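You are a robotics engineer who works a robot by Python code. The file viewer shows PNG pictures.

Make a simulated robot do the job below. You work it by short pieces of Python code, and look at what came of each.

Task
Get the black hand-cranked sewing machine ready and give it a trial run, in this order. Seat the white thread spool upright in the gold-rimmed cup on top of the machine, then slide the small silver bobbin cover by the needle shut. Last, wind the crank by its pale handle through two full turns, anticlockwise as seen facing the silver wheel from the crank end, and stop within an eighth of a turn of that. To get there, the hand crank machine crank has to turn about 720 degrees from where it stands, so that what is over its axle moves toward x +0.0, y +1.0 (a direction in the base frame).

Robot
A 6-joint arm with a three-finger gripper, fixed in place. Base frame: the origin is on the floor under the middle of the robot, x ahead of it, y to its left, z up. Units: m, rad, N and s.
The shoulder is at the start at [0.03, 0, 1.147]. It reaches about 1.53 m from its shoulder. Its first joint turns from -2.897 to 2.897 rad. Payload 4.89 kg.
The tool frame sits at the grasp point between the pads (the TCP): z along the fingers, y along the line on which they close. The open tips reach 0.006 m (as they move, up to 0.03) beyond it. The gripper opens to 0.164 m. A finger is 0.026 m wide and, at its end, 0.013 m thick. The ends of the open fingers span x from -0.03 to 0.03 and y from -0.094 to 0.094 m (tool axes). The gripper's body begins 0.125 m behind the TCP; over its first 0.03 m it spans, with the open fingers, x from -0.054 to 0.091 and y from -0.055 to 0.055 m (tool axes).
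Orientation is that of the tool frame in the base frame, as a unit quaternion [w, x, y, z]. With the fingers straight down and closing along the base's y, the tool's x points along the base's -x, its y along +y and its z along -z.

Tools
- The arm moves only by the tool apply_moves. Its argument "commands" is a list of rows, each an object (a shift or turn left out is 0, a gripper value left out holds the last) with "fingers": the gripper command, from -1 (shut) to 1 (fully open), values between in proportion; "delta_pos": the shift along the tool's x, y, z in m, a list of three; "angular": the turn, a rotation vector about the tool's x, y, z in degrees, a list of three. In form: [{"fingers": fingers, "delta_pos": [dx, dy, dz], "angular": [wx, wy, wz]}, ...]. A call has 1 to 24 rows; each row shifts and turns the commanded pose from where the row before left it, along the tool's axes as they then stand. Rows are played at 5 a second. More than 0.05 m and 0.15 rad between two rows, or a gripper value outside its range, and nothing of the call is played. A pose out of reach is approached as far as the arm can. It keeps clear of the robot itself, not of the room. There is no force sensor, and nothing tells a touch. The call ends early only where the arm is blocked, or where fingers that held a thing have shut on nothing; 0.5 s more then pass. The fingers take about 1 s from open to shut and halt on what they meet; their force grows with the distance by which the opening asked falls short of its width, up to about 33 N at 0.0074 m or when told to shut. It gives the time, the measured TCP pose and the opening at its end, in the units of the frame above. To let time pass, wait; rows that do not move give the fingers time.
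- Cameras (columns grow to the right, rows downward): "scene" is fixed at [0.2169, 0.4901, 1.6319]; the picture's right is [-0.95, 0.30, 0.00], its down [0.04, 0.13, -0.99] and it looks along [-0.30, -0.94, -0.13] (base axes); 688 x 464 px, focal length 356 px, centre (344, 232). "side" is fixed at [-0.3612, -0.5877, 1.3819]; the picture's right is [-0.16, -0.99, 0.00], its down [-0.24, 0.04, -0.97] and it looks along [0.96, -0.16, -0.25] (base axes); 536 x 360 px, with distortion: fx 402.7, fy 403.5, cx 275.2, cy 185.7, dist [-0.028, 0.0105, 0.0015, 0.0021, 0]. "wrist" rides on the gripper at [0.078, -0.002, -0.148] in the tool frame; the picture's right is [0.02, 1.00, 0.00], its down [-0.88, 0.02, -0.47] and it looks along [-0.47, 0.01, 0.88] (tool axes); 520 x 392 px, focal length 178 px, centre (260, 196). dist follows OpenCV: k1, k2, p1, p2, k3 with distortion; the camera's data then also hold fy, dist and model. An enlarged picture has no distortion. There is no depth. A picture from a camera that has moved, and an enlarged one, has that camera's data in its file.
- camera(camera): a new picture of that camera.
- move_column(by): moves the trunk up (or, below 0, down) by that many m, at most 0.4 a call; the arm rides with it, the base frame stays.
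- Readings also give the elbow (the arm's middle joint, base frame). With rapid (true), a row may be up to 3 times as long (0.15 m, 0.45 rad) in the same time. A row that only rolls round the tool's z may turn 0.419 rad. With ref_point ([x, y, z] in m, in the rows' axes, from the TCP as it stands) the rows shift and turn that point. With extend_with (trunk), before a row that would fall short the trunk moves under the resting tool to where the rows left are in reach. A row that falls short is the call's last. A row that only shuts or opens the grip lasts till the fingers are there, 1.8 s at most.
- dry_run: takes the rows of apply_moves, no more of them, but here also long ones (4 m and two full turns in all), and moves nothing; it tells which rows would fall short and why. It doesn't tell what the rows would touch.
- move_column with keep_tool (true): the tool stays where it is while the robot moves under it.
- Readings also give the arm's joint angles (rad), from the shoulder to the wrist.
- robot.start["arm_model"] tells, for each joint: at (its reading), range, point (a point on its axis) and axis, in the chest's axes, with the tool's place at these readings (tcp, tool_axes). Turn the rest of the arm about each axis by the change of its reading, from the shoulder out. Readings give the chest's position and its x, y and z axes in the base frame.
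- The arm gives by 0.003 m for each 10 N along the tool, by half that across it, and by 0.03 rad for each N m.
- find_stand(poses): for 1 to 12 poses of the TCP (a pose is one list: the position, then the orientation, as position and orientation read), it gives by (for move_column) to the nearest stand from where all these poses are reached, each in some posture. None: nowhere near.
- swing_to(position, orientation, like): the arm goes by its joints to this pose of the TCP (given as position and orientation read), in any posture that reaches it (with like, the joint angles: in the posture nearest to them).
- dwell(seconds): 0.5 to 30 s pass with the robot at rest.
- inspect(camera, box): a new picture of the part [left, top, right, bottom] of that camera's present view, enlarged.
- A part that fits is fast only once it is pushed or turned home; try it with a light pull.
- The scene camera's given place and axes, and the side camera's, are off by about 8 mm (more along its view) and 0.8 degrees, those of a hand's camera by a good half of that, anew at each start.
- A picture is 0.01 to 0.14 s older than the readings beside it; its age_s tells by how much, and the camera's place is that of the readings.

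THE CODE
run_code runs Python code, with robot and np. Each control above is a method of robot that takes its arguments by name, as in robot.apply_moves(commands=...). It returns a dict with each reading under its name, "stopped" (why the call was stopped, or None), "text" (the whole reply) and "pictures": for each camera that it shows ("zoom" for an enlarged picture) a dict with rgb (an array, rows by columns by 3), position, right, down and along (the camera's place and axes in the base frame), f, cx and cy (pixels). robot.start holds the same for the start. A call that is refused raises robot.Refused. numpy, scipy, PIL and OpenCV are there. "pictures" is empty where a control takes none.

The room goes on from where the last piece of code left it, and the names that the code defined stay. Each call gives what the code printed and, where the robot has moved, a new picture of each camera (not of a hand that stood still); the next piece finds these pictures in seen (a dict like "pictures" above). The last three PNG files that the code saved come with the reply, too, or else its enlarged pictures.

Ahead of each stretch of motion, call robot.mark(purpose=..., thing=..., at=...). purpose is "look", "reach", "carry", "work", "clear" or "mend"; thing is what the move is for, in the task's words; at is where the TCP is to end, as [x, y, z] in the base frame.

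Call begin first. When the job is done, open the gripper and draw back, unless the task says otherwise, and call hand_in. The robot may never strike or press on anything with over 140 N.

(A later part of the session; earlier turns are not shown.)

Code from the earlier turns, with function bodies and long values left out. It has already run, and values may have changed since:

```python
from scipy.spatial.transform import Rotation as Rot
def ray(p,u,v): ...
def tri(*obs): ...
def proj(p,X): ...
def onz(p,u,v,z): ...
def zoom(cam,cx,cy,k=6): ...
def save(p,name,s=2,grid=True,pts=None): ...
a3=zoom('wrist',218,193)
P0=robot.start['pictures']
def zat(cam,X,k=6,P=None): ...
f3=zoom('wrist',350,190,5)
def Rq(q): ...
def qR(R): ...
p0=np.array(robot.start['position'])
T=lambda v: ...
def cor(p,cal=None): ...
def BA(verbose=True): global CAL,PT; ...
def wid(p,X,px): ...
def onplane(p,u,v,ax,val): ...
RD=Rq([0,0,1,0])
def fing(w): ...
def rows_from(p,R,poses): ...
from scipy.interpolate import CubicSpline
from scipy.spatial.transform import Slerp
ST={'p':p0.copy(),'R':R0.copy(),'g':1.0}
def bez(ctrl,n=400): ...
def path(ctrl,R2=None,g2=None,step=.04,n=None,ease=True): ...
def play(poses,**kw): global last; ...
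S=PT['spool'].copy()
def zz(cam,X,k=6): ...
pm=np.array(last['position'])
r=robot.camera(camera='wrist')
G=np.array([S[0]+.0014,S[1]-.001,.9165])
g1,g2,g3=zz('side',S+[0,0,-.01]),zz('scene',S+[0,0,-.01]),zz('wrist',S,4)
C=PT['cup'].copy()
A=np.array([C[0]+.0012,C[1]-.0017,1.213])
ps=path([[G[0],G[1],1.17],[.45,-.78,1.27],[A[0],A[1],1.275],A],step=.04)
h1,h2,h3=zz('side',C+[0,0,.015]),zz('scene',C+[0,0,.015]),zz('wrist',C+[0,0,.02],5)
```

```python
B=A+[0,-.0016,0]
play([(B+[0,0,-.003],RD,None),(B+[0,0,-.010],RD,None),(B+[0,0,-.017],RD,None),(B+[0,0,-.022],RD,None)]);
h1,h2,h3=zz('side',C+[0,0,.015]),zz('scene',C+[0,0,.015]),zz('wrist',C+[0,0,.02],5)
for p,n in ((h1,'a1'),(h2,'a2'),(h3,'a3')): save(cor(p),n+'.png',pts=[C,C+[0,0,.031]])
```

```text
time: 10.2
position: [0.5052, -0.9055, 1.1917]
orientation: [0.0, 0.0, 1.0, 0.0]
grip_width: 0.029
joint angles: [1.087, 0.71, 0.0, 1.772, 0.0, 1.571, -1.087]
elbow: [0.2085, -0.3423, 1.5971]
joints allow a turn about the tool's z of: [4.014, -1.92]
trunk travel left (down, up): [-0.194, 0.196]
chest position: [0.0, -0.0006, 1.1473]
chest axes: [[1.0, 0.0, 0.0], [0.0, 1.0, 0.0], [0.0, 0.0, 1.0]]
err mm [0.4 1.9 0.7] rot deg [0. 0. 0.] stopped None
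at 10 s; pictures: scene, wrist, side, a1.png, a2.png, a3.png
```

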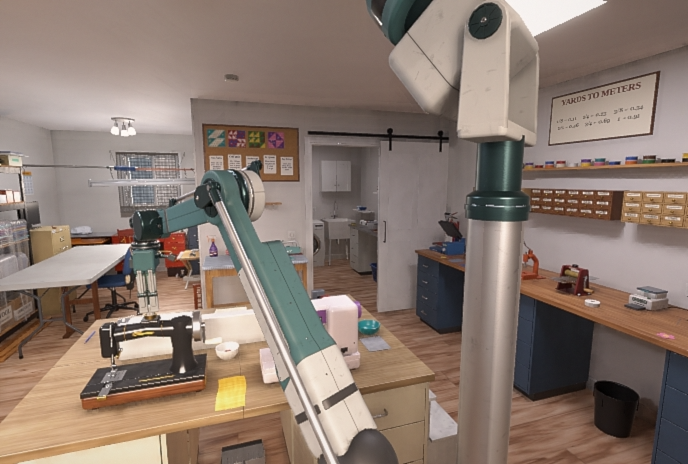

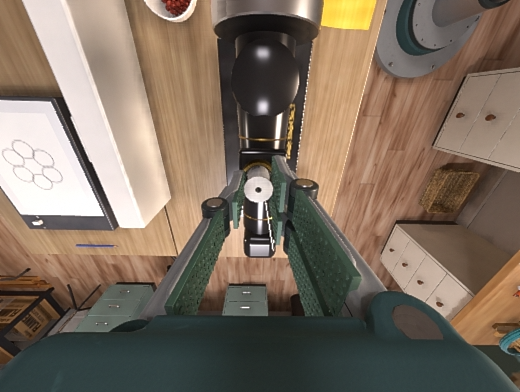

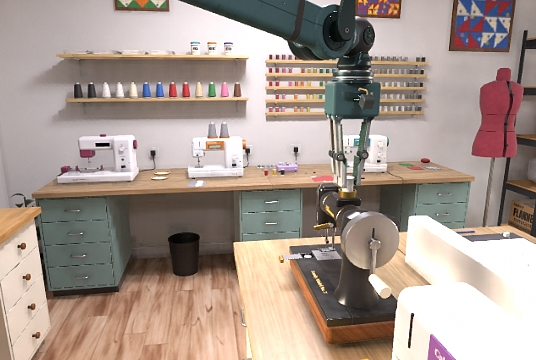

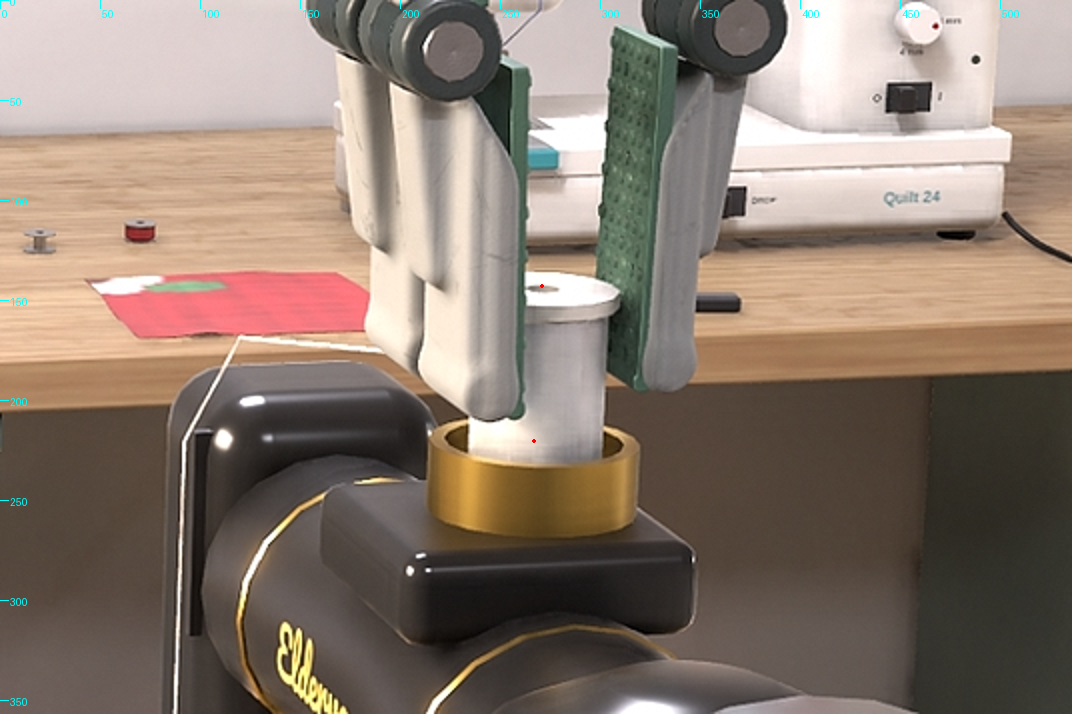

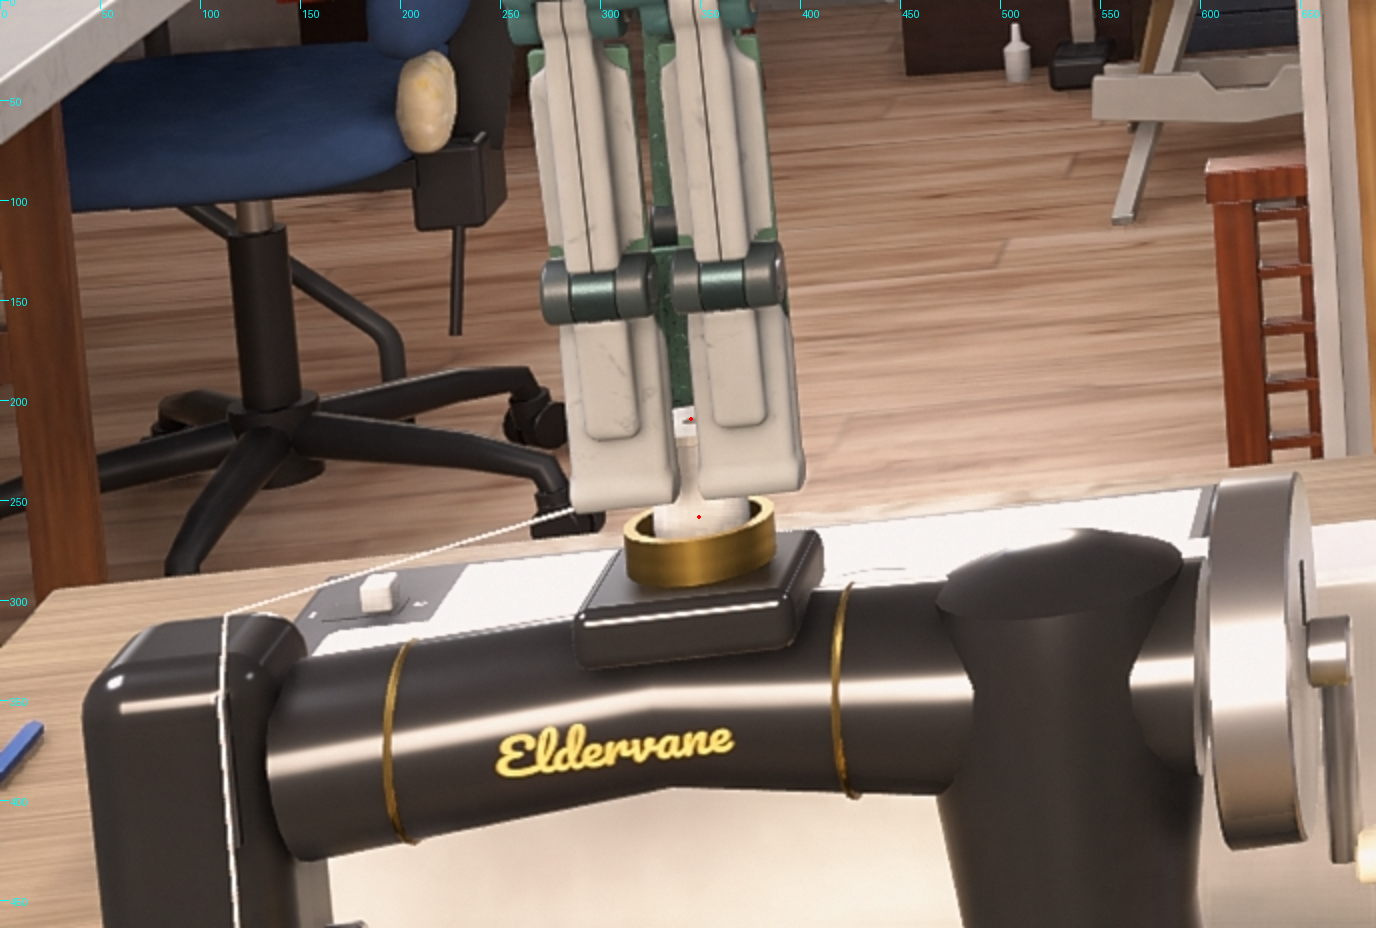

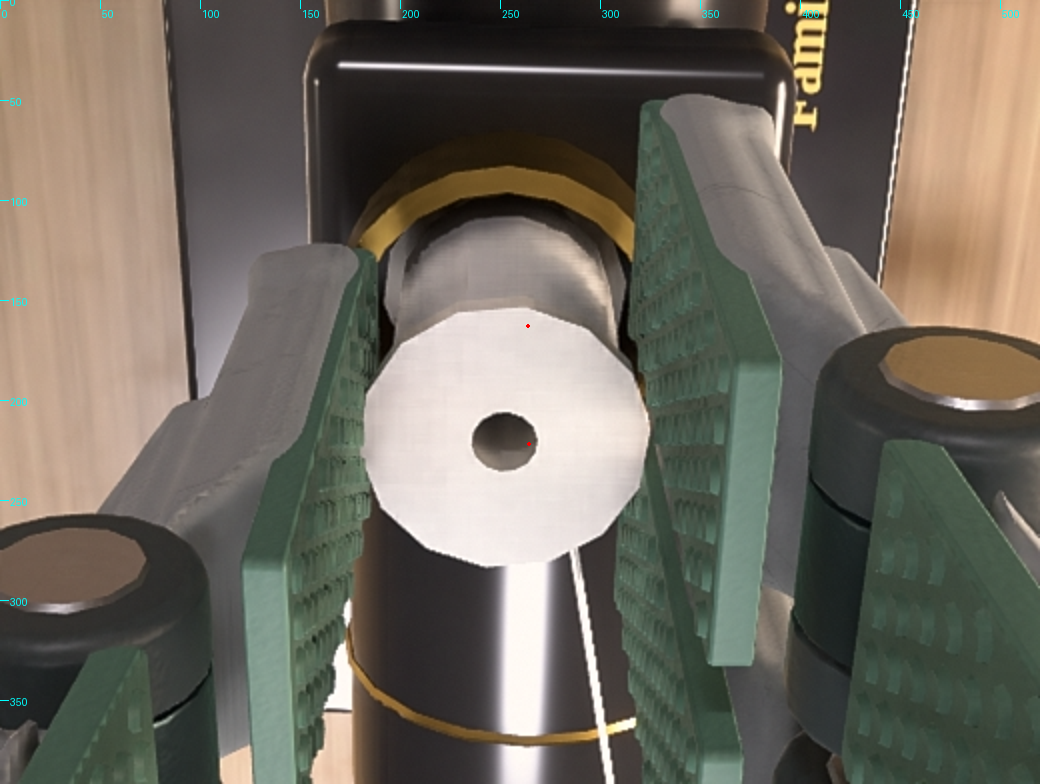

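```python
RL=Rot.from_euler('x',-15,degrees=True).as_matrix()@RD
Pc=ST['p'].copy()
robot.mark(purpose='clear',thing='white thread spool',at=[float(Pc[0]),float(Pc[1]),float(Pc[2]+.04)])
play([(Pc,RD,fing(.055)),(Pc+[0,0,.015],RD,None),(Pc+[0,0,.038],RD,None)]);
PRE=np.array([.638,-.738,.951])
ps=path([[.54,-.83,1.27],[.63,-.72,1.22],[.638,-.72,1.05],PRE],R2=RL,step=.042)
n=len(ps)
ps=[(p,R,fing(.055) if i<3 else max(-1,fing(.055*(1-(i-2)/5)))) for i,(p,R,g) in enumerate(ps)]
for p,_,g in ps:print(p.round(3),round(g,2))
robot.mark(purpose='reach',thing='silver bobbin cover',at=[float(a) for a in PRE])
play(ps);
TB=np.array([.637,-.78,.935])
h1,h2,h3=zz('side',TB),zz('scene',TB),zz('wrist',TB,3)
for p,n in ((h1,'a1'),(h2,'a2'),(h3,'a3')): save(cor(p),n+'.png')
```

```text
time: 11.6
position: [0.5057, -0.9053, 1.2292]
orientation: [0.0, 0.0, 1.0, 0.0]
grip_width: 0.0543
joint angles: [1.087, 0.698, 0.0, 1.709, 0.0, 1.573, -1.087]
elbow: [0.2056, -0.3373, 1.6029]
joints allow a turn about the tool's z of: [4.014, -1.92]
trunk travel left (down, up): [-0.194, 0.196]
chest position: [0.0, -0.0006, 1.1473]
chest axes: [[1.0, 0.0, 0.0], [0.0, 1.0, 0.0], [0.0, 0.0, 1.0]]
err mm [0.9 2.1 0.2] rot deg [0. 0. 0.] stopped None
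[ 0.512 -0.892  1.236] -0.33
[ 0.524 -0.871  1.24 ] -0.33
[ 0.539 -0.846  1.24 ] -0.33
[ 0.557 -0.82   1.232] -0.46
[ 0.576 -0.794  1.216] -0.6
[ 0.593 -0.772  1.192] -0.73
[ 0.608 -0.754  1.161] -0.87
[ 0.619 -0.742  1.126] -1
[ 0.627 -0.734  1.09 ] -1
[ 0.633 -0.731  1.055] -1
[ 0.636 -0.731  1.023] -1
[ 0.637 -0.732  0.994] -1
[ 0.638 -0.735  0.969] -1
[ 0.638 -0.738  0.951] -1
time: 14.8
position: [0.638, -0.736, 0.9492]
orientation: [0.001, 0.002, 0.991, -0.133]
grip_width: 0.0
joint angles: [0.826, 0.707, 0.0, 2.293, -0.182, 1.377, -0.805]
elbow: [0.2917, -0.2836, 1.5962]
joints allow a turn about the tool's z of: [3.665, -2.094]
trunk travel left (down, up): [-0.194, 0.196]
chest position: [0.0, -0.0007, 1.1473]
chest axes: [[1.0, 0.0, 0.0], [0.0, 1.0, 0.0001], [0.0, -0.0001, 1.0]]
err mm [ 0.   2.  -1.8] rot deg [-0.29 -0.14 -0.21] stopped None
at 15 s; pictures: scene, wrist, side, a1.png, a2.png, a3.png
```

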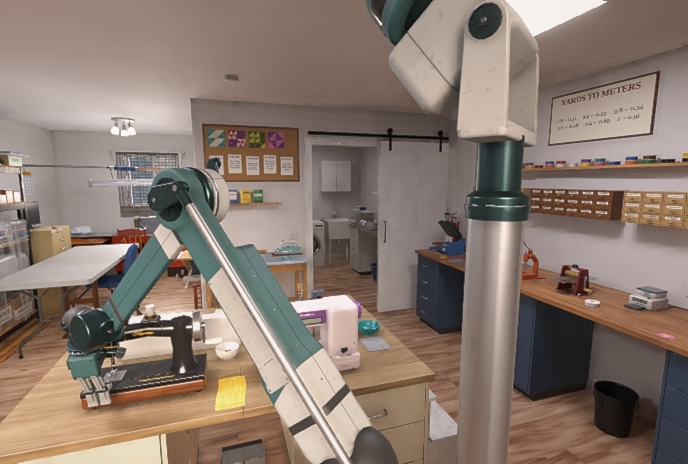

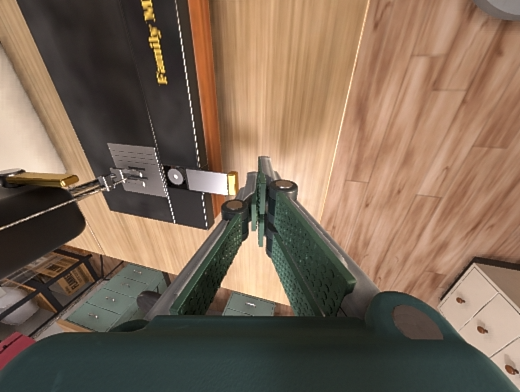

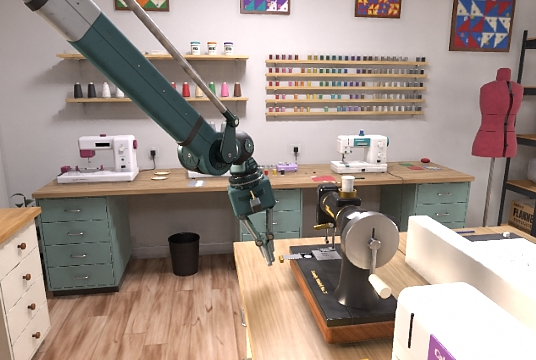

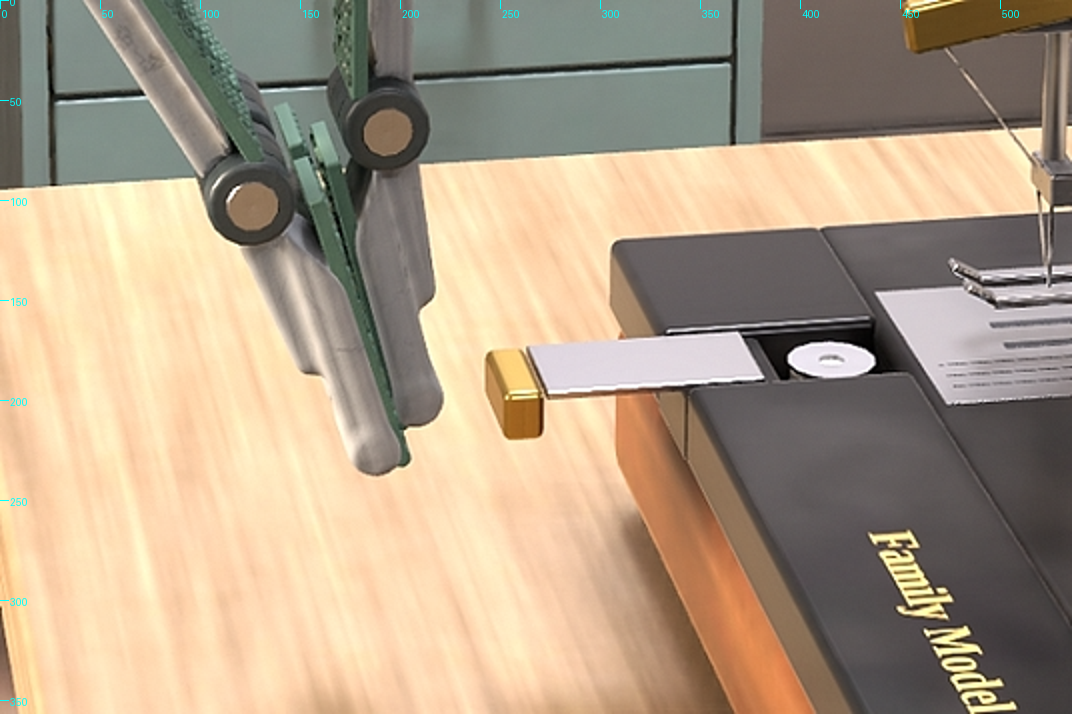

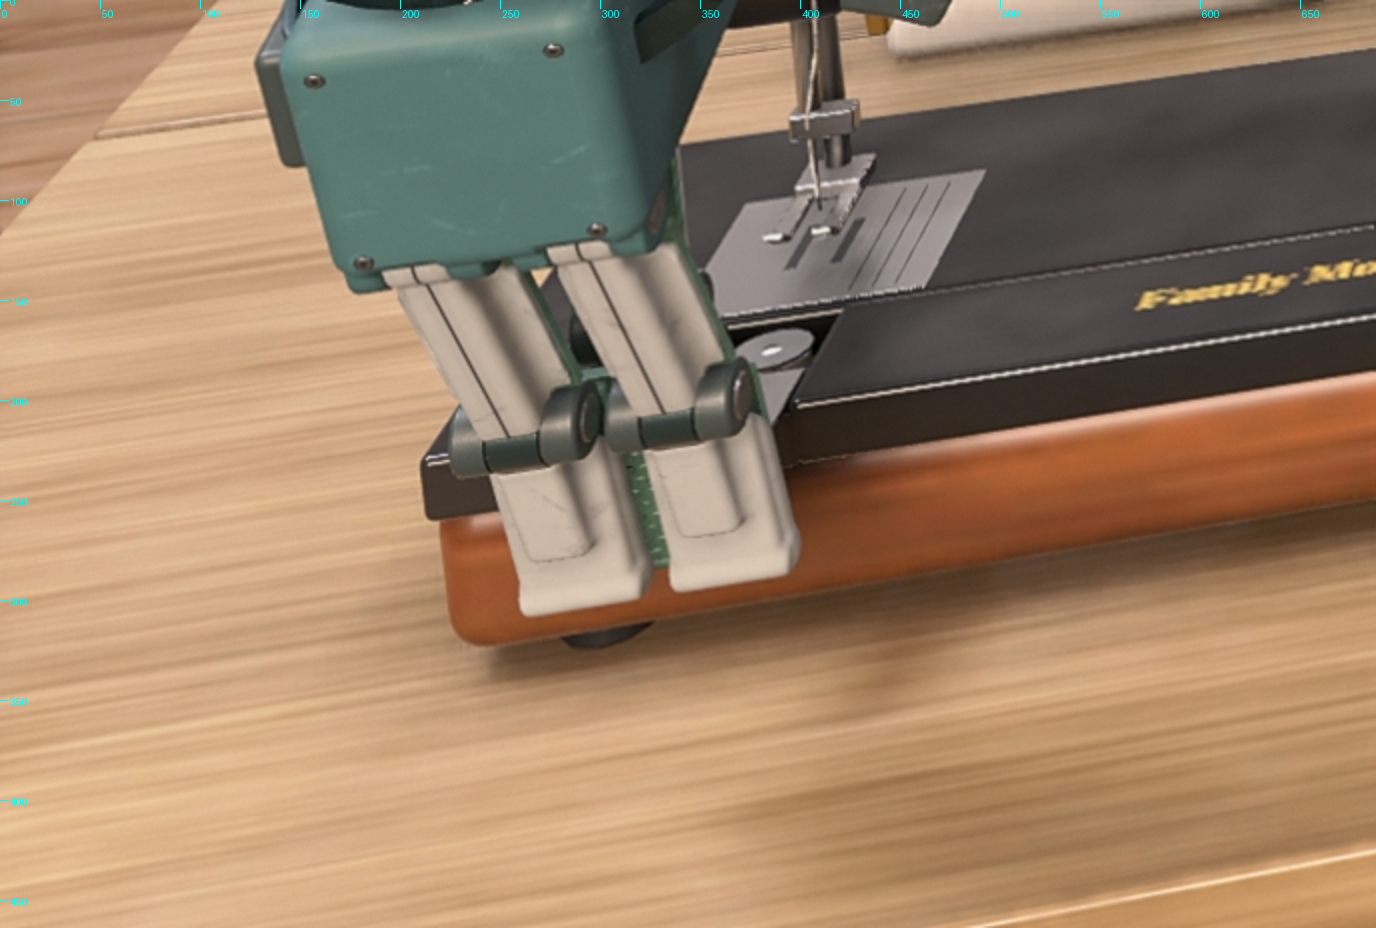

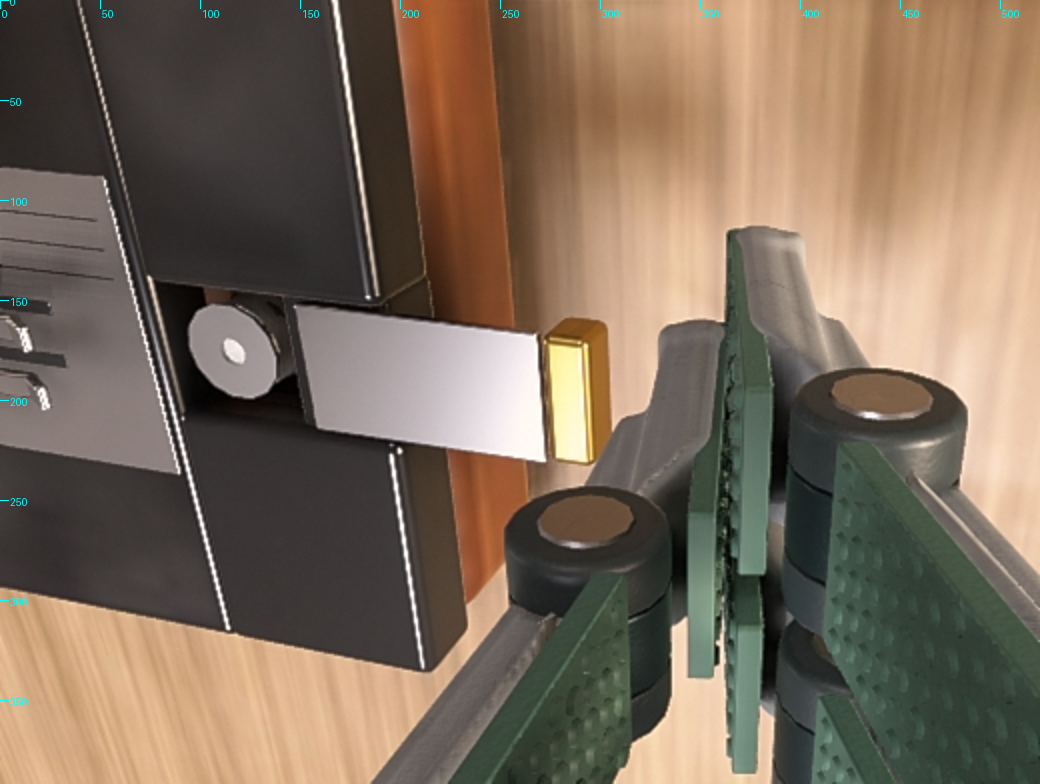

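```python
print(onplane(h1,873,318,2,.9345),onplane(h1,740,332,2,.9345),onplane(h1,443,400,0,.624),onplane(h1,502,417,0,.624))
END=PRE+[0,-.046,-.0025]
robot.mark(purpose='work',thing='silver bobbin cover',at=[float(a) for a in END])
play([(PRE+[0,-d,-.0025],RL,None) for d in (.008,.016,.024,.032,.038,.043,.046)]);
TB=np.array([.637,-.82,.935])
h1,h3=zz('side',TB),zz('wrist',TB,3)
for p,n in ((h1,'a1'),(h3,'a3')): save(cor(p),n+'.png')
```

```text
[ 0.654  -0.8618  0.9345] [ 0.6509 -0.8291  0.9345] [ 0.624  -0.7543  0.9346] [ 0.624  -0.7678  0.9295]
time: 16.5
position: [0.6388, -0.7825, 0.9487]
orientation: [0.0, 0.002, 0.992, -0.13]
grip_width: 0.0
joint angles: [0.86, 0.756, 0.0, 2.25, -0.171, 1.374, -0.84]
elbow: [0.2937, -0.3086, 1.5809]
joints allow a turn about the tool's z of: [3.84, -2.094]
trunk travel left (down, up): [-0.194, 0.196]
chest position: [0.0, -0.0007, 1.1473]
chest axes: [[1.0, 0.0001, 0.0], [-0.0001, 1.0, 0.0001], [0.0, -0.0001, 1.0]]
err mm [0.8 1.5 0.2] rot deg [ 0.07 -0.03 -0.23] stopped None
at 17 s; pictures: scene, wrist, side, a1.png, a3.png
```

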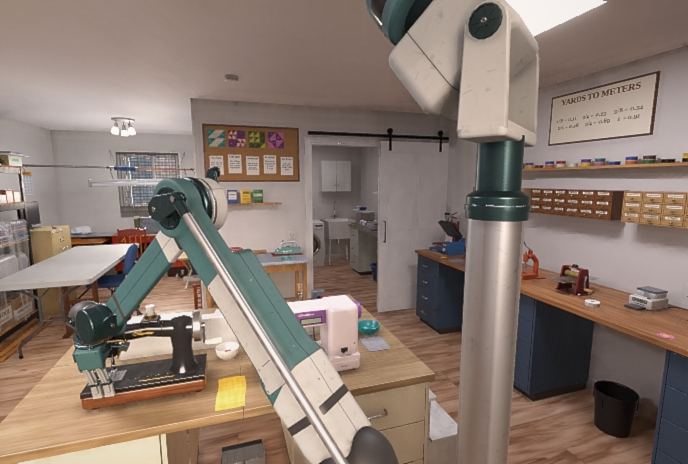

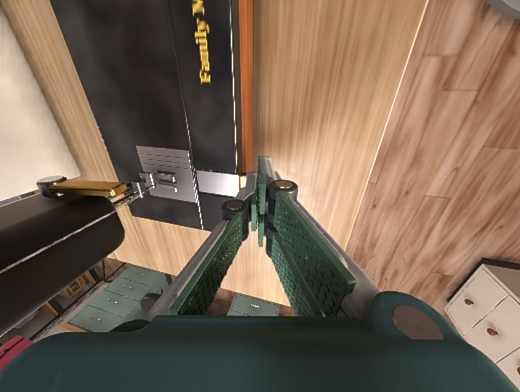

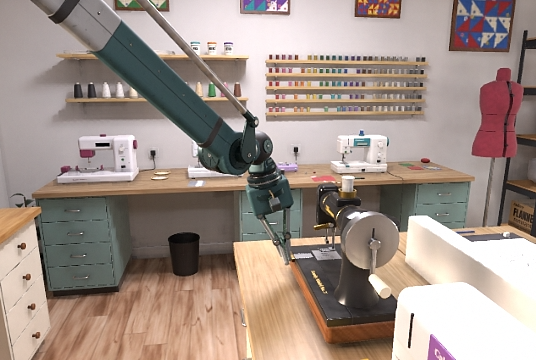

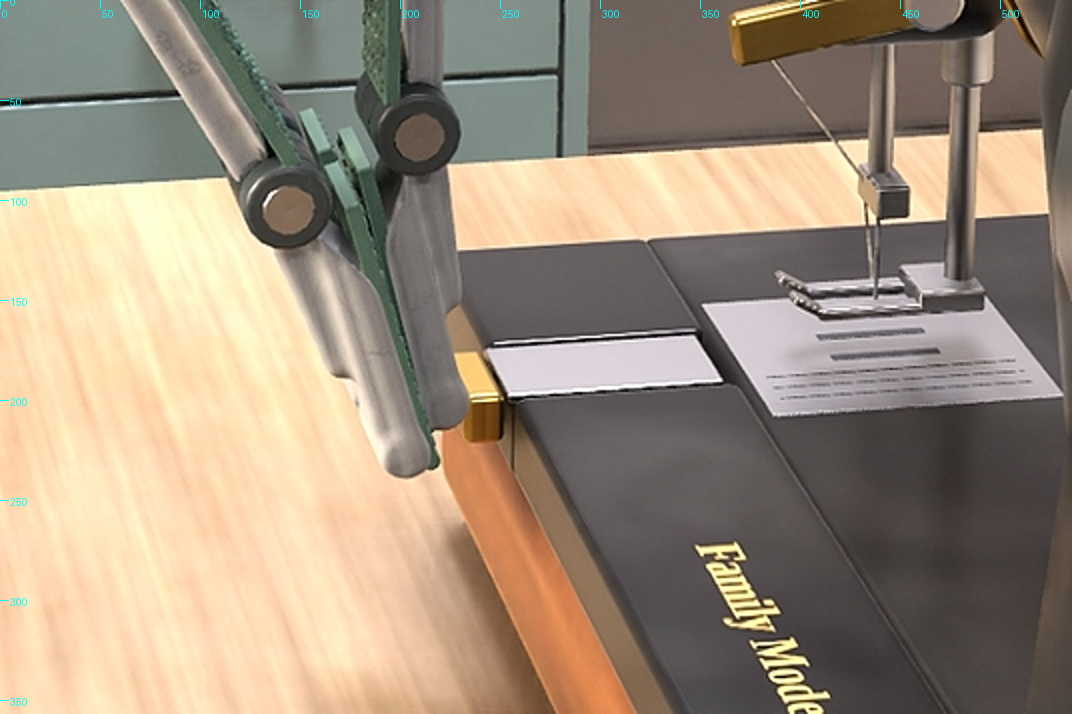

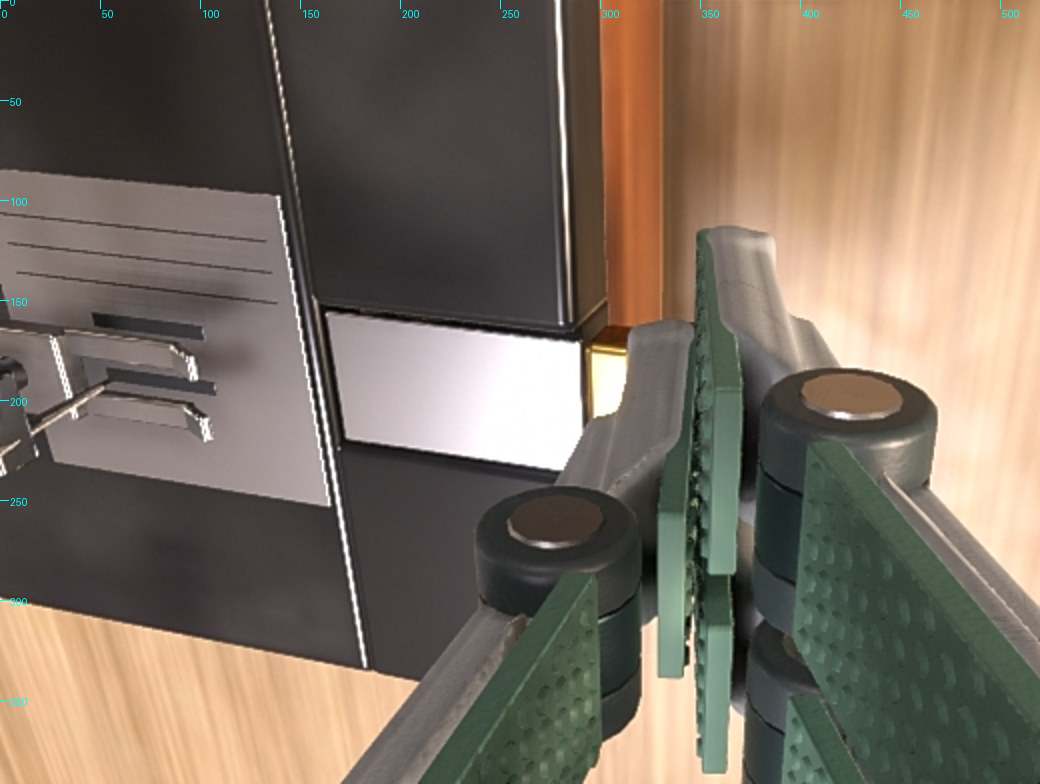

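```python
print(onplane(h1,695,335,2,.9345),onplane(h1,723,381,2,.9345),onplane(h1,486,349,2,.9345),onplane(h1,702,304,2,.9355),onplane(h1,469,403,0,.624))
k3=zz('wrist',[.637,-.835,.935],6);save(cor(k3),'a3.png')
```

```text
[ 0.6514 -0.86    0.9345] [ 0.6248 -0.8598  0.9345] [ 0.6511 -0.8099  0.9345] [ 0.6668 -0.8656  0.9355] [ 0.624  -0.8002  0.9336]
at 17 s; pictures: a3.png
```

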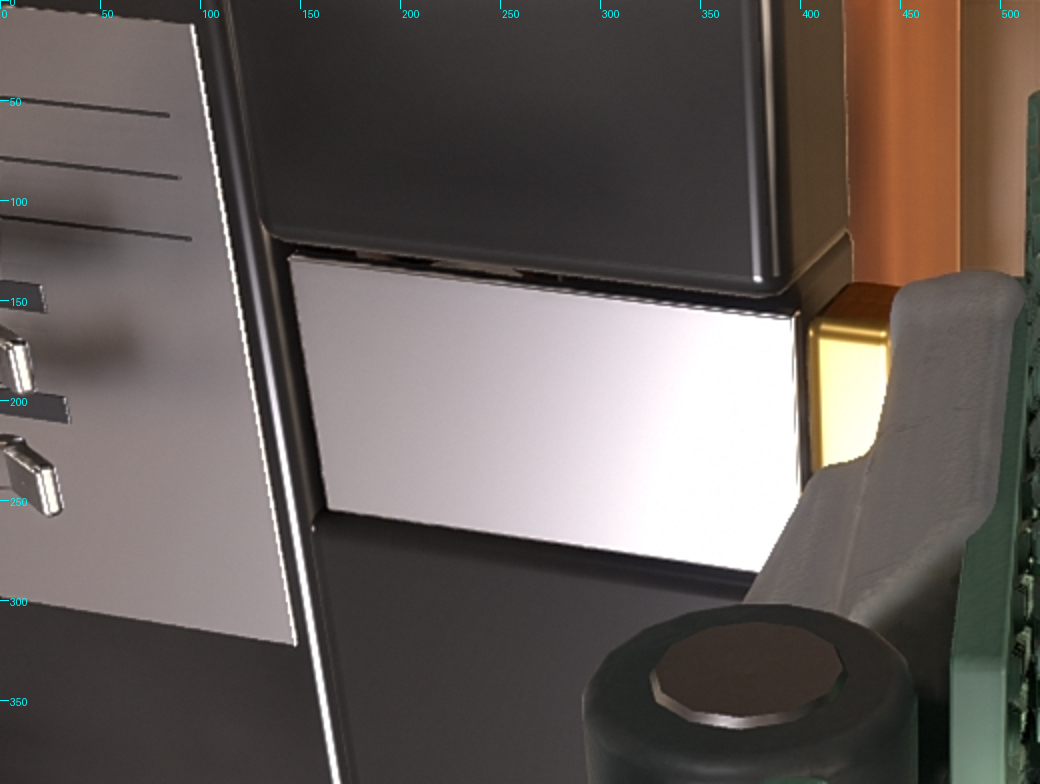

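```python
play([(END+[0,-.002,0],RL,None)]);
h1=zz('side',TB);save(cor(h1),'a1.png')
k3=zz('wrist',[.637,-.835,.935],6);save(cor(k3),'a3.png')
```

```text
time: 16.9
position: [0.6384, -0.7818, 0.949]
orientation: [0.0, 0.002, 0.992, -0.13]
grip_width: 0.0
joint angles: [0.86, 0.756, 0.0, 2.248, -0.171, 1.374, -0.84]
elbow: [0.2937, -0.3086, 1.5809]
joints allow a turn about the tool's z of: [3.84, -2.094]
trunk travel left (down, up): [-0.194, 0.196]
chest position: [0.0, -0.0005, 1.1473]
chest axes: [[1.0, 0.0, 0.0], [0.0, 1.0, -0.0001], [0.0, 0.0001, 1.0]]
err mm [0.4 4.2 0.5] rot deg [ 0.07 -0.03 -0.23] stopped None
at 17 s; pictures: scene, wrist, side, a1.png, a3.png
```

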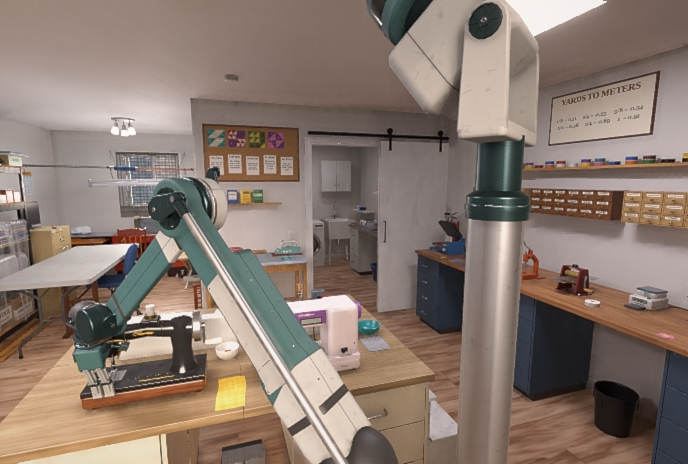

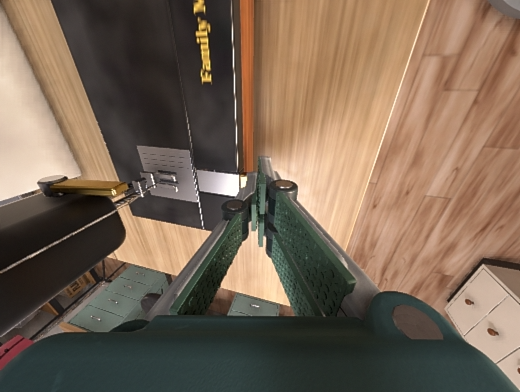

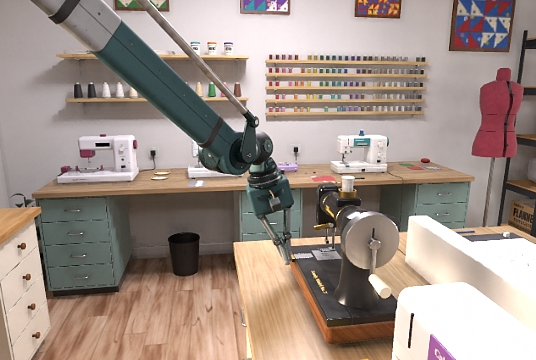

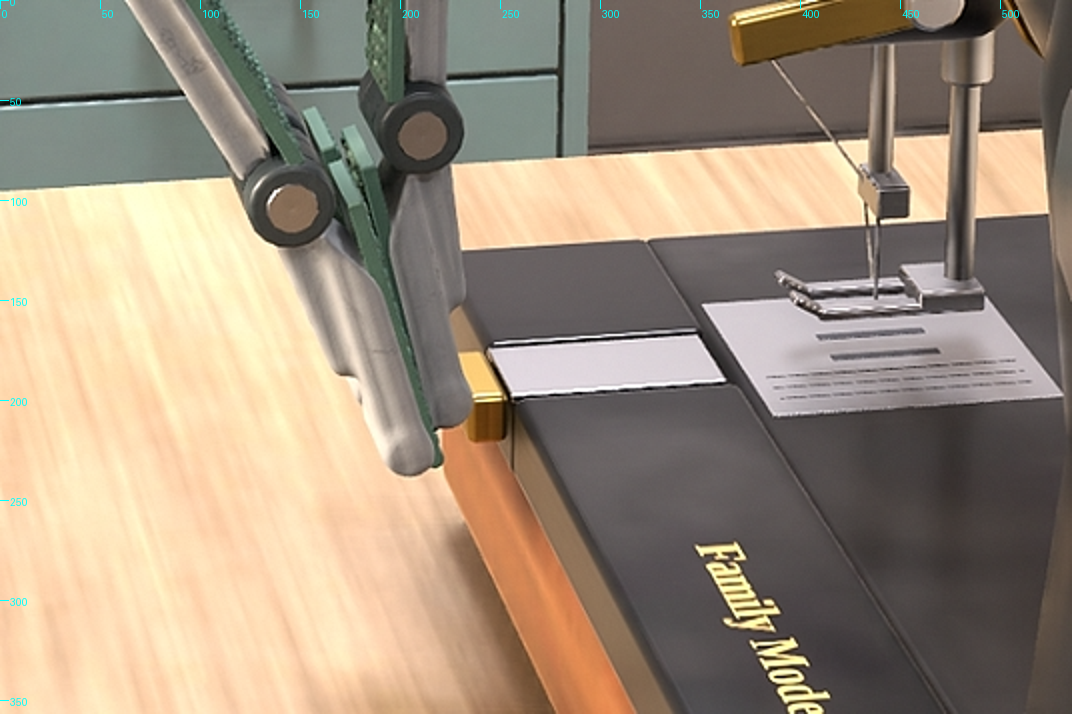

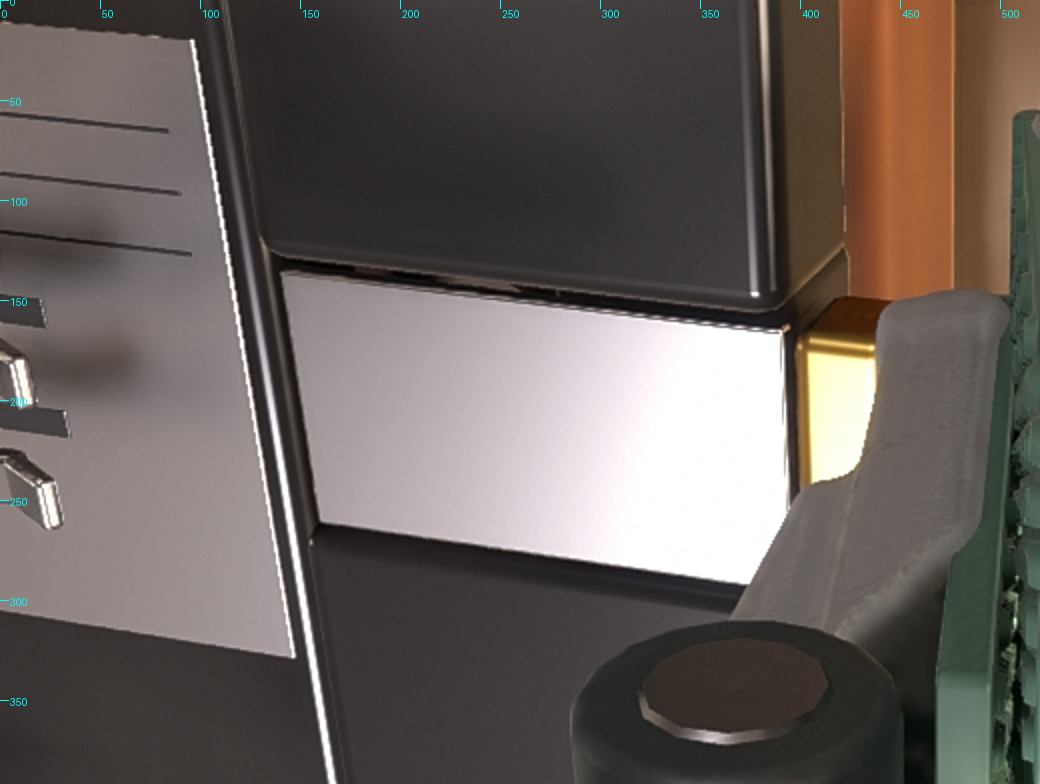

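```python
RC=Rot.from_euler('y',-12,degrees=True).as_matrix()@RD
print(RC[:,2])
H=np.array([.2795,-.9025,1.0205])
UP=H-RC[:,2]*.052
W=np.array([ST['p'],[.632,-.757,.962],[.56,-.735,1.0],[.40,-.735,1.06],[.295,-.765,1.09],[.262,-.84,1.095],[.264,-.89,1.086],UP])
def spl(W,n):
    d=np.r_[0,np.cumsum(np.linalg.norm(np.diff(W,axis=0),axis=1))]
    P=CubicSpline(d,W,bc_type='natural')(np.linspace(0,d[-1],600));s=np.r_[0,np.cumsum(np.linalg.norm(np.diff(P,axis=0),axis=1))]
    t=np.arange(1,n+1)/n;u=.5*t+.5*(3*t*t-2*t**3)
    return np.array([np.interp(u*s[-1],s,P[:,k]) for k in range(3)]).T,u
Pp,u=spl(W,17)
sl=Slerp([0,1],Rot.from_matrix([RL,RC]))
ps=[(p,sl(float(np.clip((a-.04)/.7,0,1))).as_matrix(),fing(.055*float(np.clip((a-.1)/.5,0,1)))) for p,a in zip(Pp,u)]
def box(x0,x1,y0,y1,z0,z1): return np.array([[x,y,z] for x in np.linspace(x0,x1,6) for y in np.linspace(y0,y1,8) for z in np.linspace(z0,z1,8)])
GP=np.vstack([box(-.03,.03,-.043,.043,-.02,.028),box(-.032,.032,-.055,.055,-.125,-.02),box(-.054,.091,-.055,.055,-.125,-.3)])
def cylx(P,x0,x1,y,z,r):
    dx=np.maximum(np.maximum(x0-P[:,0],P[:,0]-x1),0);dr=np.maximum(np.hypot(P[:,1]-y,P[:,2]-z)-r,0);return np.hypot(dx,dr).min()
def bx(P,lo,hi): return np.linalg.norm(np.maximum(np.maximum(np.array(lo)-P,P-np.array(hi)),0),axis=1).min()
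def clr(p,R):
    P=p+GP@R.T
    return np.round([cylx(P,.3345,.36,-.9,1.088,.059),bx(P,[.3215,-.912,1.01],[.335,-.888,1.1]),cylx(P,.264,.323,-.9,1.0187,.01),bx(P,[.35,-.95,.93],[.68,-.85,1.15]),bx(P,[-.4,-1,.86],[.1,-.78,1.16])],3)
for p,R,g in ps:print(p.round(3),round(g,2),clr(p,R))
print('at grip',clr(H,RC))
print(robot.dry_run(commands=rows_from(ST['p'],ST['R'],ps))['text'])
```

```text
[ 0.20791169  0.         -0.9781476 ]
[ 0.636 -0.768  0.956] -1.0 [0.192 0.232 0.253 0.033 0.445]
[ 0.626 -0.749  0.967] -1.0 [0.187 0.23  0.254 0.052 0.433]
[ 0.603 -0.739  0.981] -0.96 [0.168 0.213 0.242 0.062 0.408]
[ 0.573 -0.735  0.994] -0.88 [0.142 0.19  0.223 0.065 0.376]
[ 0.54  -0.734  1.008] -0.8 [0.116 0.165 0.205 0.065 0.34 ]
[ 0.505 -0.734  1.022] -0.71 [0.095 0.145 0.184 0.065 0.302]
[ 0.468 -0.733  1.037] -0.61 [0.087 0.133 0.157 0.065 0.262]
[ 0.429 -0.734  1.05 ] -0.51 [0.065 0.117 0.135 0.063 0.222]
[ 0.39  -0.736  1.063] -0.41 [0.052 0.101 0.118 0.061 0.182]
[ 0.351 -0.74   1.075] -0.33 [0.047 0.094 0.108 0.056 0.142]
[ 0.314 -0.752  1.085] -0.33 [0.037 0.082 0.1   0.044 0.106]
[ 0.285 -0.776  1.092] -0.33 [0.028 0.061 0.081 0.042 0.079]
[ 0.269 -0.807  1.094] -0.33 [0.03  0.041 0.057 0.046 0.066]
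[ 0.262 -0.839  1.095] -0.33 [0.037 0.025 0.041 0.053 0.061]
[ 0.261 -0.868  1.094] -0.33 [0.038 0.025 0.037 0.054 0.059]
[ 0.264 -0.89   1.086] -0.33 [0.035 0.022 0.028 0.051 0.057]
[ 0.269 -0.902  1.071] -0.33 [0.031 0.018 0.014 0.046 0.056]
at grip [0.026 0.009 0.    0.035 0.056]
every row is in reach
at 17 s; pictures: scene, wrist, side
```

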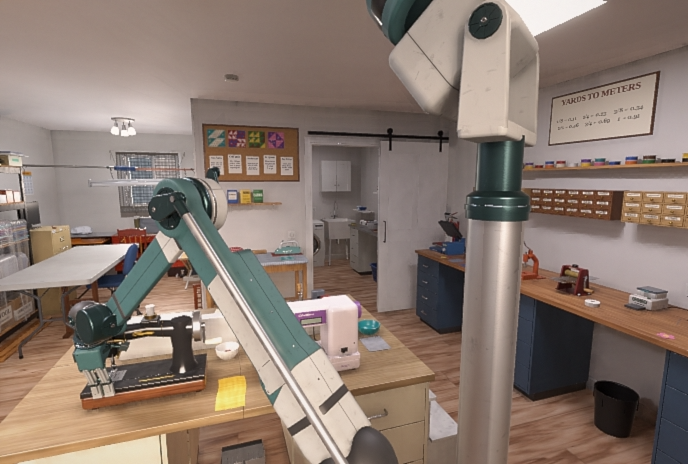

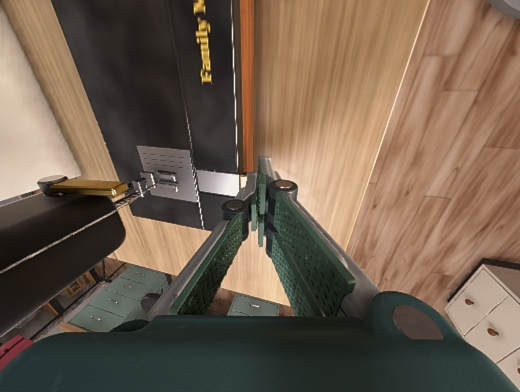

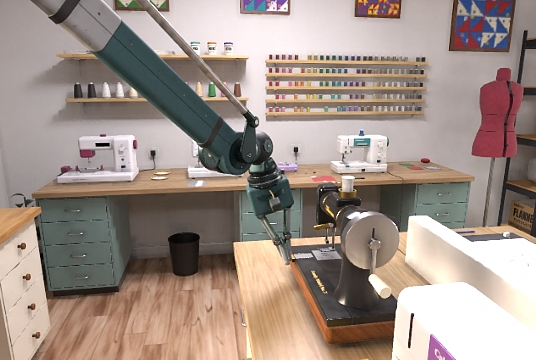

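```python
robot.mark(purpose='reach',thing='pale crank handle',at=[float(a) for a in H])
play(ps);
HH=np.array([.29,-.9,1.04])
h1,h2,h3=zz('side',HH,4),zz('scene',HH),zz('wrist',[.3,-.9,1.02],3)
for p,n in ((h1,'a1'),(h2,'a2'),(h3,'a3')): save(cor(p),n+'.png',pts=[PT['hend'],PT['hub']])
```

```text
time: 21.4
position: [0.2698, -0.9014, 1.0723]
orientation: [0.104, 0.001, 0.995, -0.002]
grip_width: 0.0548
joint angles: [1.375, 0.613, 0.0, 2.084, 0.202, 1.527, -1.377]
elbow: [0.0944, -0.3316, 1.6361]
joints allow a turn about the tool's z of: [4.363, -1.571]
trunk travel left (down, up): [-0.194, 0.196]
chest position: [0.0, -0.0005, 1.1473]
chest axes: [[1.0, 0.0, 0.0], [0.0, 1.0, -0.0001], [0.0, 0.0001, 1.0]]
err mm [1.1 1.1 0.9] rot deg [-0.22  0.07 -0.14] stopped None
at 21 s; pictures: scene, wrist, side, a1.png, a2.png, a3.png
```

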